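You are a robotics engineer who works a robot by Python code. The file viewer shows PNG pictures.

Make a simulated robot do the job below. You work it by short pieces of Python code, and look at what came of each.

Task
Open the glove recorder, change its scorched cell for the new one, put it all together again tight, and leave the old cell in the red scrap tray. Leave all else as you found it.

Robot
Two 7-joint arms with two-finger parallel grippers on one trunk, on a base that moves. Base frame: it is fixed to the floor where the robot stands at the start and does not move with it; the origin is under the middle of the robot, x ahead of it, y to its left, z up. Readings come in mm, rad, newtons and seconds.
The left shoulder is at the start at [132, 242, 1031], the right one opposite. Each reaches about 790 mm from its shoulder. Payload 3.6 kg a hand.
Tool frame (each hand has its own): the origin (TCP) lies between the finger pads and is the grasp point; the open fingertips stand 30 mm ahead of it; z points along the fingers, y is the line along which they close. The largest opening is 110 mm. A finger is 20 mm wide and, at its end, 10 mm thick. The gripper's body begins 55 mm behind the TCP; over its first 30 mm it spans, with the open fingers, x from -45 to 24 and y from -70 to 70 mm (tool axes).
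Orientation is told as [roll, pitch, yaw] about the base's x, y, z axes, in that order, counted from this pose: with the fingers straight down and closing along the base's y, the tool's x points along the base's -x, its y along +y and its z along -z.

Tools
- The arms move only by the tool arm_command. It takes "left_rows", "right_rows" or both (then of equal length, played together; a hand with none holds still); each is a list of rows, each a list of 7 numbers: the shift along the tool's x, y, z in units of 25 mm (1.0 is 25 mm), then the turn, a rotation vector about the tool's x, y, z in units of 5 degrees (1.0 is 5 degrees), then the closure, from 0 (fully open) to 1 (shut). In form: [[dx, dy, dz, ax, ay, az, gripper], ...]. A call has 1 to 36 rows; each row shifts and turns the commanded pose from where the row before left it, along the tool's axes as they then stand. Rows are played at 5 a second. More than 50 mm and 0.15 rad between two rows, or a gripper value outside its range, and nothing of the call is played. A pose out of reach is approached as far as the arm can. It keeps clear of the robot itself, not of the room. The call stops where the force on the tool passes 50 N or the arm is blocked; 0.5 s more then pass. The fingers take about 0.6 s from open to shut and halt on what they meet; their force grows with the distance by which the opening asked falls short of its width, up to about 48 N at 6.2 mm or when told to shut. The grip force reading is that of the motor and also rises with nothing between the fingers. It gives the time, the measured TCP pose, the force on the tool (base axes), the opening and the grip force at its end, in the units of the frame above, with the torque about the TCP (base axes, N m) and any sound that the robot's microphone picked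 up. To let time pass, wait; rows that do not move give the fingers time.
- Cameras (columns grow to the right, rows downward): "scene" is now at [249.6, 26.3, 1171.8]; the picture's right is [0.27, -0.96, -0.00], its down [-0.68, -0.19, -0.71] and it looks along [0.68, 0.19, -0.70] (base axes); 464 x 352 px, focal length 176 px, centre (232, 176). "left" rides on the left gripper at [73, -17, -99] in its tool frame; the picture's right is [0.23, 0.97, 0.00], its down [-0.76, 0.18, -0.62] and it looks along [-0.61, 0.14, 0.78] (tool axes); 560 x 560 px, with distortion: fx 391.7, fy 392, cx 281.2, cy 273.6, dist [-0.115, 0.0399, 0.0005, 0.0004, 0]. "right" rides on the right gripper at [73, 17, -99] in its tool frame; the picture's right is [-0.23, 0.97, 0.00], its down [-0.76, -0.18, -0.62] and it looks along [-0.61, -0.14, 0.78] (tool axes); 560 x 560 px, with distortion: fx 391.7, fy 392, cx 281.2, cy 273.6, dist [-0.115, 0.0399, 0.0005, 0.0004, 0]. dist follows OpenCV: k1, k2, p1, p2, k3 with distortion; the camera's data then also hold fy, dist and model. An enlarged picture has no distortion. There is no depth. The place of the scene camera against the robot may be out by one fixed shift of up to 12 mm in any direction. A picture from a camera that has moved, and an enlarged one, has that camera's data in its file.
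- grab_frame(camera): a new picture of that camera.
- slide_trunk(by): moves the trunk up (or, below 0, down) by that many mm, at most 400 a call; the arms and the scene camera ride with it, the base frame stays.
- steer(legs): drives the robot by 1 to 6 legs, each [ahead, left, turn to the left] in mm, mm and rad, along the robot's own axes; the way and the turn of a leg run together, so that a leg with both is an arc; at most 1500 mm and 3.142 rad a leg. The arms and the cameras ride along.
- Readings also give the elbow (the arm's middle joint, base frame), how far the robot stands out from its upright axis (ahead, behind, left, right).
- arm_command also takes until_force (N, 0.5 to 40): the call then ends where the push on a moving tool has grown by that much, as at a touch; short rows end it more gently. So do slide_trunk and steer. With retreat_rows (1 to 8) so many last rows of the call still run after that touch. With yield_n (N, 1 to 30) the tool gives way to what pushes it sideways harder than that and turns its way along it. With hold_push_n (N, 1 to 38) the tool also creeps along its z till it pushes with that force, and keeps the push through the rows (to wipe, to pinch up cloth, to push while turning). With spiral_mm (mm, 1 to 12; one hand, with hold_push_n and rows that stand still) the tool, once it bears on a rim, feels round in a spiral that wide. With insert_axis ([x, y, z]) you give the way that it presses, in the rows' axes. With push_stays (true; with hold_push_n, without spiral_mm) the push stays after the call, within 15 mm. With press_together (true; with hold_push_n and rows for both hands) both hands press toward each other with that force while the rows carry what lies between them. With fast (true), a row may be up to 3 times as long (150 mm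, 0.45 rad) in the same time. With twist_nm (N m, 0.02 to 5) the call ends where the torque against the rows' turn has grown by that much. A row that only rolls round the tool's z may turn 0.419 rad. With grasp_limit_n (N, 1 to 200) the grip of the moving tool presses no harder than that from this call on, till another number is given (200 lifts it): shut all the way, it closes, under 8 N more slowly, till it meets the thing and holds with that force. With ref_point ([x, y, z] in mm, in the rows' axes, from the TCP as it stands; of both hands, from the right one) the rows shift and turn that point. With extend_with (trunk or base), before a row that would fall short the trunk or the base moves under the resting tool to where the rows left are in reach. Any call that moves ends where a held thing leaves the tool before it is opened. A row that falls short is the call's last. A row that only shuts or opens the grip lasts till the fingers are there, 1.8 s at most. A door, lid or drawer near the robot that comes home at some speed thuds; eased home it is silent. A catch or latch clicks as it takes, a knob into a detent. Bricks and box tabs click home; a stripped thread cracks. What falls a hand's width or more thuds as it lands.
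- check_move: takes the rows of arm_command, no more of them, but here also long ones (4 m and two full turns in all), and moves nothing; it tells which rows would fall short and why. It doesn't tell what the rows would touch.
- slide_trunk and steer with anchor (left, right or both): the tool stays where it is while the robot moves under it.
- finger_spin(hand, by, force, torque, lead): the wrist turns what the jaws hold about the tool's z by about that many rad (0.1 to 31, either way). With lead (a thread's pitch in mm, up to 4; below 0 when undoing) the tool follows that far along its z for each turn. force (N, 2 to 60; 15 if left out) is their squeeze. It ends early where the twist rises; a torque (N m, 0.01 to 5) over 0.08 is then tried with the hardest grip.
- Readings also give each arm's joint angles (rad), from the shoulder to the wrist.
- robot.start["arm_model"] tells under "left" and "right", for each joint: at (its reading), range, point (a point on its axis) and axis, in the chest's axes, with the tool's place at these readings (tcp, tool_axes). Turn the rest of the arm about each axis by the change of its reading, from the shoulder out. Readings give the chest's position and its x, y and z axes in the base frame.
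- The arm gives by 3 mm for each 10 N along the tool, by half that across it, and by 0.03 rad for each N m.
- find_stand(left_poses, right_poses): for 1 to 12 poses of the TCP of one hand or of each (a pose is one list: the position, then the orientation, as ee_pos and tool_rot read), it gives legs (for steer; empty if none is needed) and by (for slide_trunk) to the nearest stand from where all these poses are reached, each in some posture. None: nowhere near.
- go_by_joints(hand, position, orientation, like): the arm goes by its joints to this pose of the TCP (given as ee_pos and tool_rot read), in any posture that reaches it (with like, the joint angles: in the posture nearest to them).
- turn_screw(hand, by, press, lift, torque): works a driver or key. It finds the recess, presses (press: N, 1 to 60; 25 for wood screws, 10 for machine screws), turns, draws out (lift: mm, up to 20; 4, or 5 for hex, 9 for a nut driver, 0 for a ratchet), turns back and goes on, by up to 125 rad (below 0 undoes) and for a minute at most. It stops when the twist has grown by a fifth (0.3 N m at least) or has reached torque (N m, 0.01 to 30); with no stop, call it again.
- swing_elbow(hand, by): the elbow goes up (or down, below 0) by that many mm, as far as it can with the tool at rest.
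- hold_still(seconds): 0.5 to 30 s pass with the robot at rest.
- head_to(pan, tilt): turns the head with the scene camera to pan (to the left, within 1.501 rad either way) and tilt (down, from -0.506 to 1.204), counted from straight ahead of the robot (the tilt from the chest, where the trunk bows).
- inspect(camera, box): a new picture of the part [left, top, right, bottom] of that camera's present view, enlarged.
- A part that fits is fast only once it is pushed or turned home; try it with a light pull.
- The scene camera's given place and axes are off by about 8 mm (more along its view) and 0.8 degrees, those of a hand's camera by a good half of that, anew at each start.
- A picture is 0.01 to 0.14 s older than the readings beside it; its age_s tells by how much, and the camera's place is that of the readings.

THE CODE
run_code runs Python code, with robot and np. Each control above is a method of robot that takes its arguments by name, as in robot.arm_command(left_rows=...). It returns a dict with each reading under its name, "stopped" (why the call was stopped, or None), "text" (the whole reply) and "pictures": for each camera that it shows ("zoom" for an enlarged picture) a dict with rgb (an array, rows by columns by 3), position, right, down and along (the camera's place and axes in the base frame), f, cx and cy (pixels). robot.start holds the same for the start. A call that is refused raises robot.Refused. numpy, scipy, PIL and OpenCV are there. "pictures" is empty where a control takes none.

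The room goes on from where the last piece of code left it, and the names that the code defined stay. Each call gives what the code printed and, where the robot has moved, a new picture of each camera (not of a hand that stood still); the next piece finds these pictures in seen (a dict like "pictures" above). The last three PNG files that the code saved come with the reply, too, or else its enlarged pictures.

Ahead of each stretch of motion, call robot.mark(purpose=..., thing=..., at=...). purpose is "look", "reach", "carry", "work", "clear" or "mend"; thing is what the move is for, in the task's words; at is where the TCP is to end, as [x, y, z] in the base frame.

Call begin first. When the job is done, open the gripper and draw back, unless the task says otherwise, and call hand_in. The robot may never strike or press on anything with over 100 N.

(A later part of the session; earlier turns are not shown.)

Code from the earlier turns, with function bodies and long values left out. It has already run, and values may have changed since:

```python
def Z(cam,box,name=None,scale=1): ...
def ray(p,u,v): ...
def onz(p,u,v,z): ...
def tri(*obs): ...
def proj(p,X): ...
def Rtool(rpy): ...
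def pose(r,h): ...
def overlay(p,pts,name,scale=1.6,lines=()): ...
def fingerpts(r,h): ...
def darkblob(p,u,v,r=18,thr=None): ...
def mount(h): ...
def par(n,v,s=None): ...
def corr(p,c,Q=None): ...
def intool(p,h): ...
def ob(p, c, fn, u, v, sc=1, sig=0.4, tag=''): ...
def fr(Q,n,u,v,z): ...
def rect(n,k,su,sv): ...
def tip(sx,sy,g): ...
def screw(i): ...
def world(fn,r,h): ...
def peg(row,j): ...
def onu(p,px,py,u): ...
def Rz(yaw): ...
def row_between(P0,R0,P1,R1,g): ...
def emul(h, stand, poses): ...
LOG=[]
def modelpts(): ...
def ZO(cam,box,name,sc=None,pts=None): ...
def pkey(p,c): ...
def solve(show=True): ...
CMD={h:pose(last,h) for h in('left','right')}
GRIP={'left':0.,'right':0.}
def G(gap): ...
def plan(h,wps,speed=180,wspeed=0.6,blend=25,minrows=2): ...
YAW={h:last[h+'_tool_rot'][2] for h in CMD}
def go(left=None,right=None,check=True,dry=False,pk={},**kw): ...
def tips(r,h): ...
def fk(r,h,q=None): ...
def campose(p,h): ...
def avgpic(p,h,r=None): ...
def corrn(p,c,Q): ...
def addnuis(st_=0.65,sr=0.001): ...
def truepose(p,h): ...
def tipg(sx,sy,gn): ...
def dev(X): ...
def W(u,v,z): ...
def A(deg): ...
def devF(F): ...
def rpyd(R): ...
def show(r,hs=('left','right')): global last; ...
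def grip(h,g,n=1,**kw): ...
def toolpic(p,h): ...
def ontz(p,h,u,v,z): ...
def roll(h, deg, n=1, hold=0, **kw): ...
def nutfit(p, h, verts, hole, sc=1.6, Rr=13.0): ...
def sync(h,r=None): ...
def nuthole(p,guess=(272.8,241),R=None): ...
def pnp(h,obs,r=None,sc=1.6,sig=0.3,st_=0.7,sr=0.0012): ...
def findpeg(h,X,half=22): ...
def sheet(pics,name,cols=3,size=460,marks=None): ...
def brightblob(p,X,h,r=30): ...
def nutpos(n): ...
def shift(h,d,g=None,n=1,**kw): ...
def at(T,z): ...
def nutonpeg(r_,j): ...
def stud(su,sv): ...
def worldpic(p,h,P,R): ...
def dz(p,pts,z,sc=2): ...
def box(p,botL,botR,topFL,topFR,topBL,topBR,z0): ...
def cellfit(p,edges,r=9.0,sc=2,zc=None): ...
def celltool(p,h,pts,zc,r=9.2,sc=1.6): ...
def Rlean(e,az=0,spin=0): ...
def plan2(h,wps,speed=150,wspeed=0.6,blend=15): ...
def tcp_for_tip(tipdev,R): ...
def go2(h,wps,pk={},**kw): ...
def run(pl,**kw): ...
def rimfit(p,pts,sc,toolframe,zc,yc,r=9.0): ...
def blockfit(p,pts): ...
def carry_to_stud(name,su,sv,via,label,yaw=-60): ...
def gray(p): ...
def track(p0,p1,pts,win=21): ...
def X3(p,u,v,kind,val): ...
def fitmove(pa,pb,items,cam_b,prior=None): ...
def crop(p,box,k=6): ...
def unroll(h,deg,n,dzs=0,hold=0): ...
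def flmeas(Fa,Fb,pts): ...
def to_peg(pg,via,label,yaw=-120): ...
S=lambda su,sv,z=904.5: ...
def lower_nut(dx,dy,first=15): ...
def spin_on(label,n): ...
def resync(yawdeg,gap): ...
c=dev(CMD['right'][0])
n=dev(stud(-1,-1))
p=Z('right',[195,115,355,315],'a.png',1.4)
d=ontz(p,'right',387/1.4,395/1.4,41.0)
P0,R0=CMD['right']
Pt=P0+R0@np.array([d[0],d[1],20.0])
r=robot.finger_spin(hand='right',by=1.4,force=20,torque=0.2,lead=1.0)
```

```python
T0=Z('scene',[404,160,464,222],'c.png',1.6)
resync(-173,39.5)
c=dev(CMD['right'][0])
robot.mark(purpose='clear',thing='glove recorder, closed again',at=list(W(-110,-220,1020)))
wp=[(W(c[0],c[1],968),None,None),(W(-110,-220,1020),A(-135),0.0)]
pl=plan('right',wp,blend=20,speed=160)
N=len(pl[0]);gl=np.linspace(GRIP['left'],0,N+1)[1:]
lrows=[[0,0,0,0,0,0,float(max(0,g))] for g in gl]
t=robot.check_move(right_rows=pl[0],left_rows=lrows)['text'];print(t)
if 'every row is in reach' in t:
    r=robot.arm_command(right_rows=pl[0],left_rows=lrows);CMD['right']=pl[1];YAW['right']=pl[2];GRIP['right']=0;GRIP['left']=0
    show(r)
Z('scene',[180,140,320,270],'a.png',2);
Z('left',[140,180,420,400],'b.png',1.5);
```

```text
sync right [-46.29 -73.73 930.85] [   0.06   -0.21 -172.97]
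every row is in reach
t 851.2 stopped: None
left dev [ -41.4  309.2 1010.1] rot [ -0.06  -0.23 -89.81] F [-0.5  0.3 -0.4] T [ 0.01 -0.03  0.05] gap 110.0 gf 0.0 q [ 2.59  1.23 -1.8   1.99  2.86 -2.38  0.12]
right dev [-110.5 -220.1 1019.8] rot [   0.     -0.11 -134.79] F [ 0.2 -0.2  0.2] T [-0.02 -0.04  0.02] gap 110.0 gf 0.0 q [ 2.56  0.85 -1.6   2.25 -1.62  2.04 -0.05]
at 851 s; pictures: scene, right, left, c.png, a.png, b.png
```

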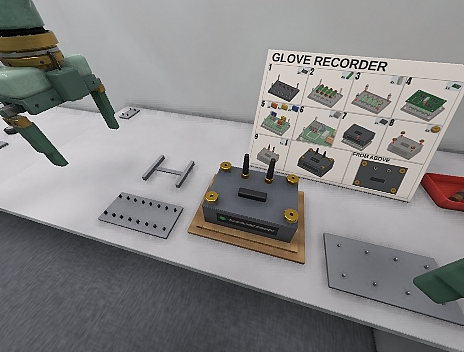

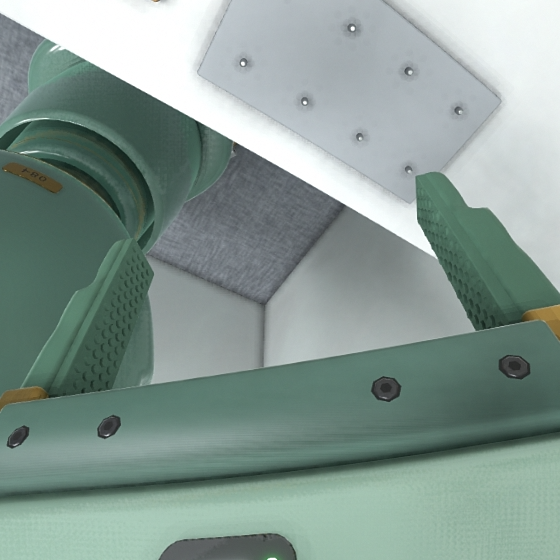

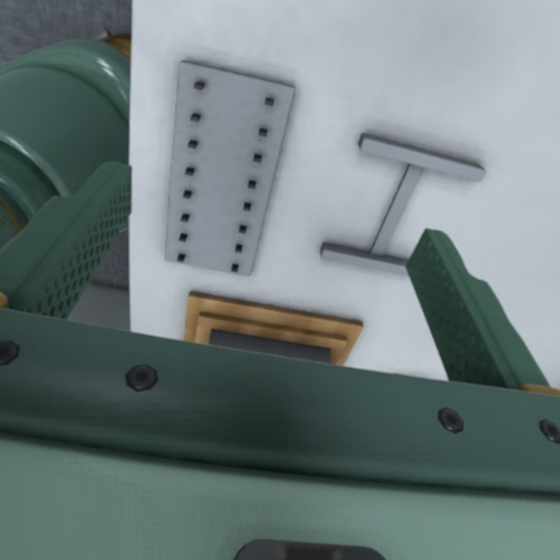

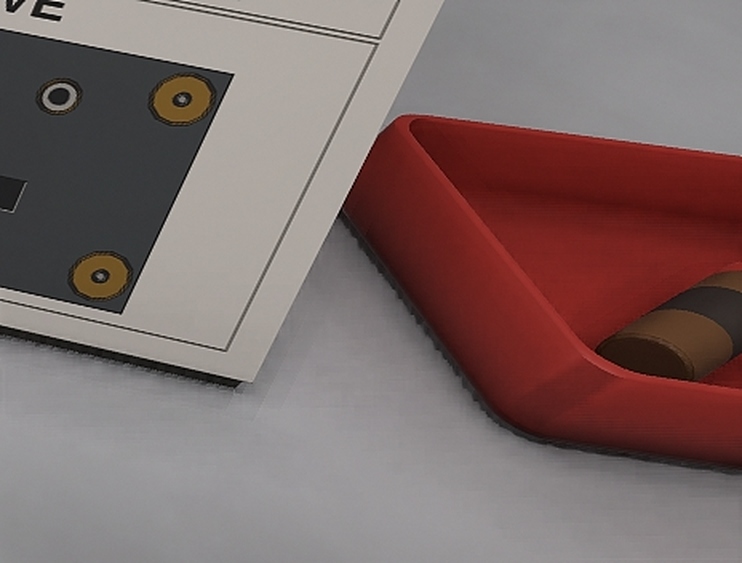

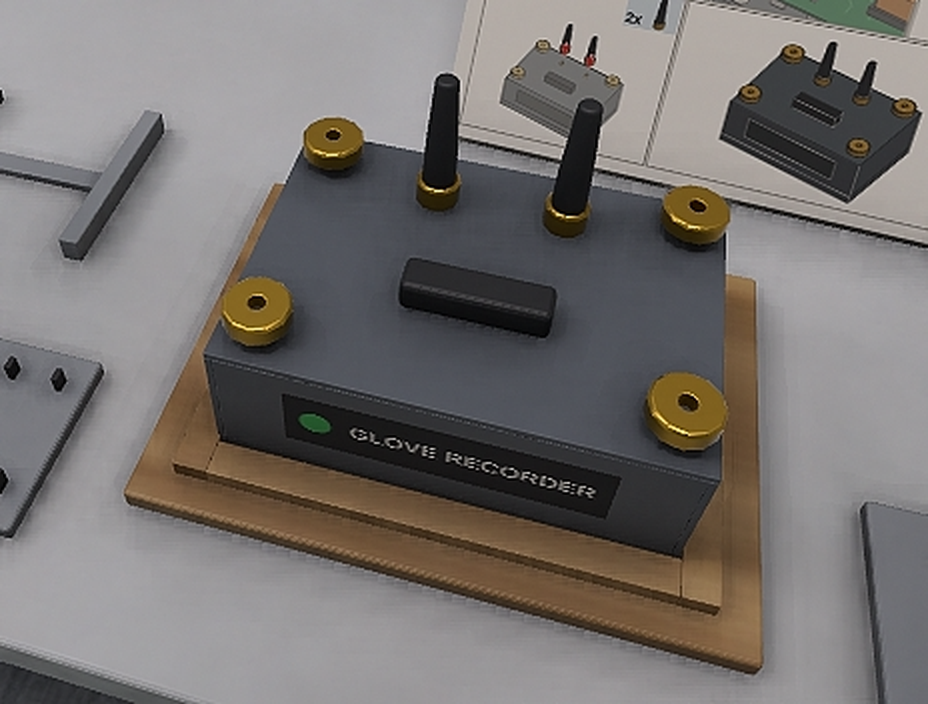

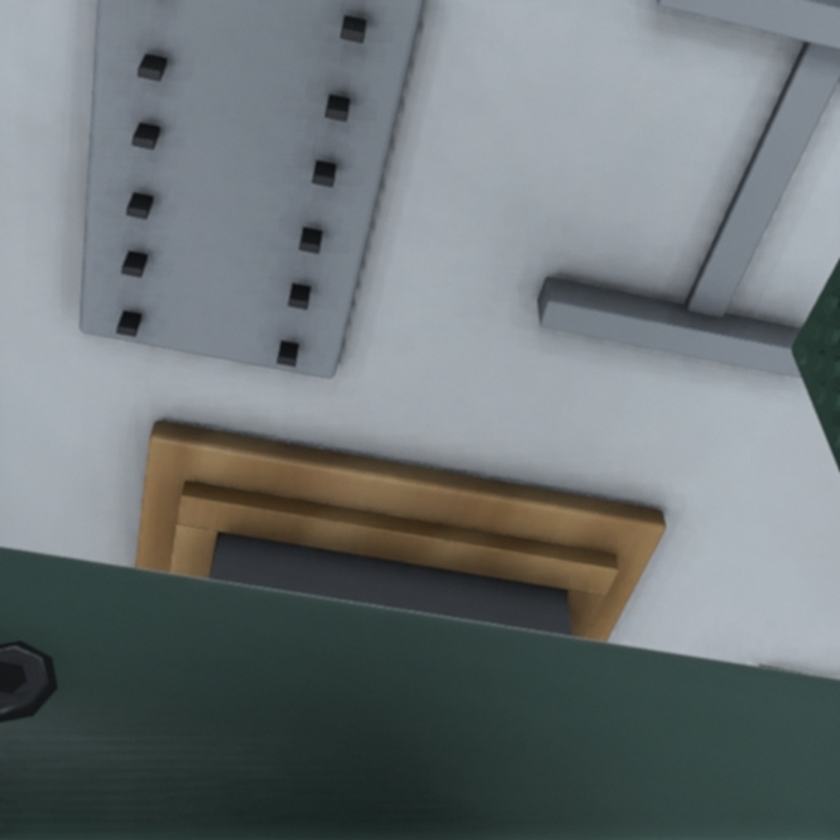

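```python
import re
for l in LOG:
    tx=l.get('text','')
    s=[x for x in tx.split('\n') if re.search('sound|thud|crack|click|heard|left the',x,re.I)]
    if s: print(l.get('t'),s)
print('max end force',max((np.linalg.norm(l[h+'_force']),l['t'],h) for l in LOG for h in('left','right') if h+'_force' in l))
Z('scene',[250,45,464,207],'a.png',2.4);
```

```text
444.5 ['heard: pop']
444.5 ['heard: pop']
463.3 ['heard: snap']
max end force (np.float64(15.241062955056645), 443.0, 'left')
at 851 s; pictures: a.png
```

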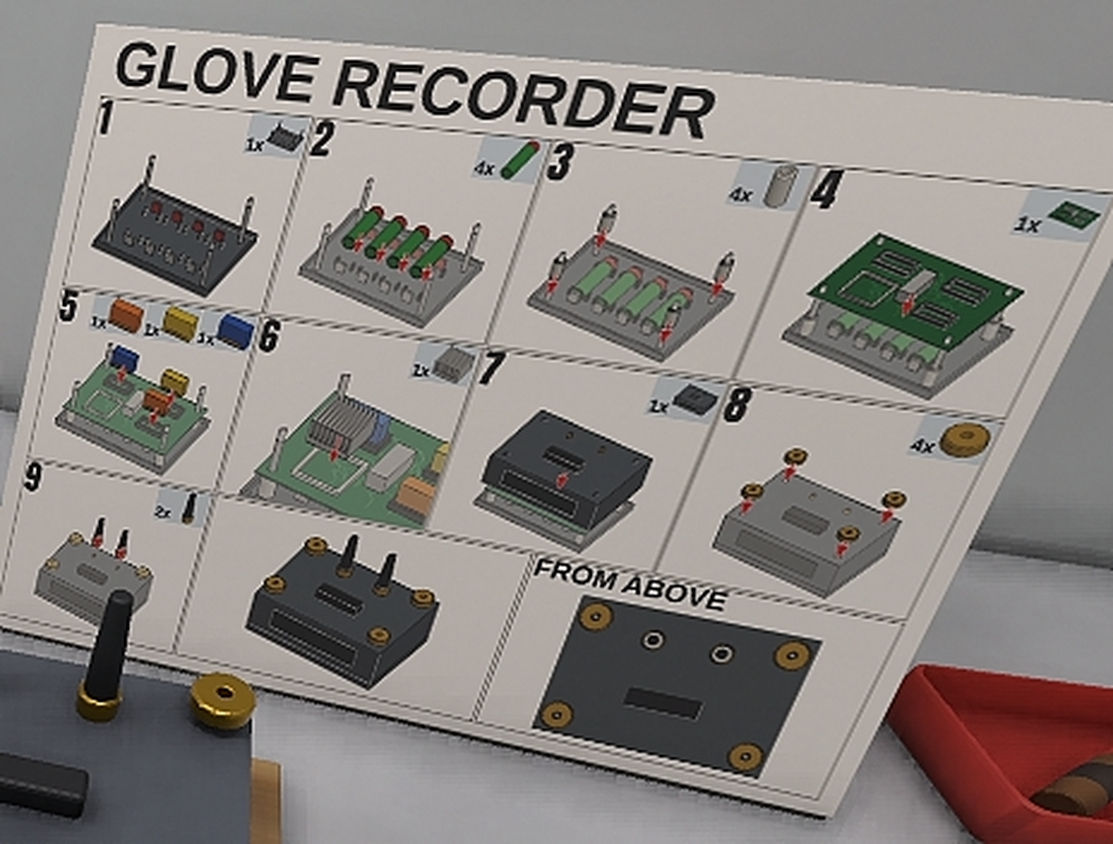

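Request:
hand_in()

```text
Handed in.
```

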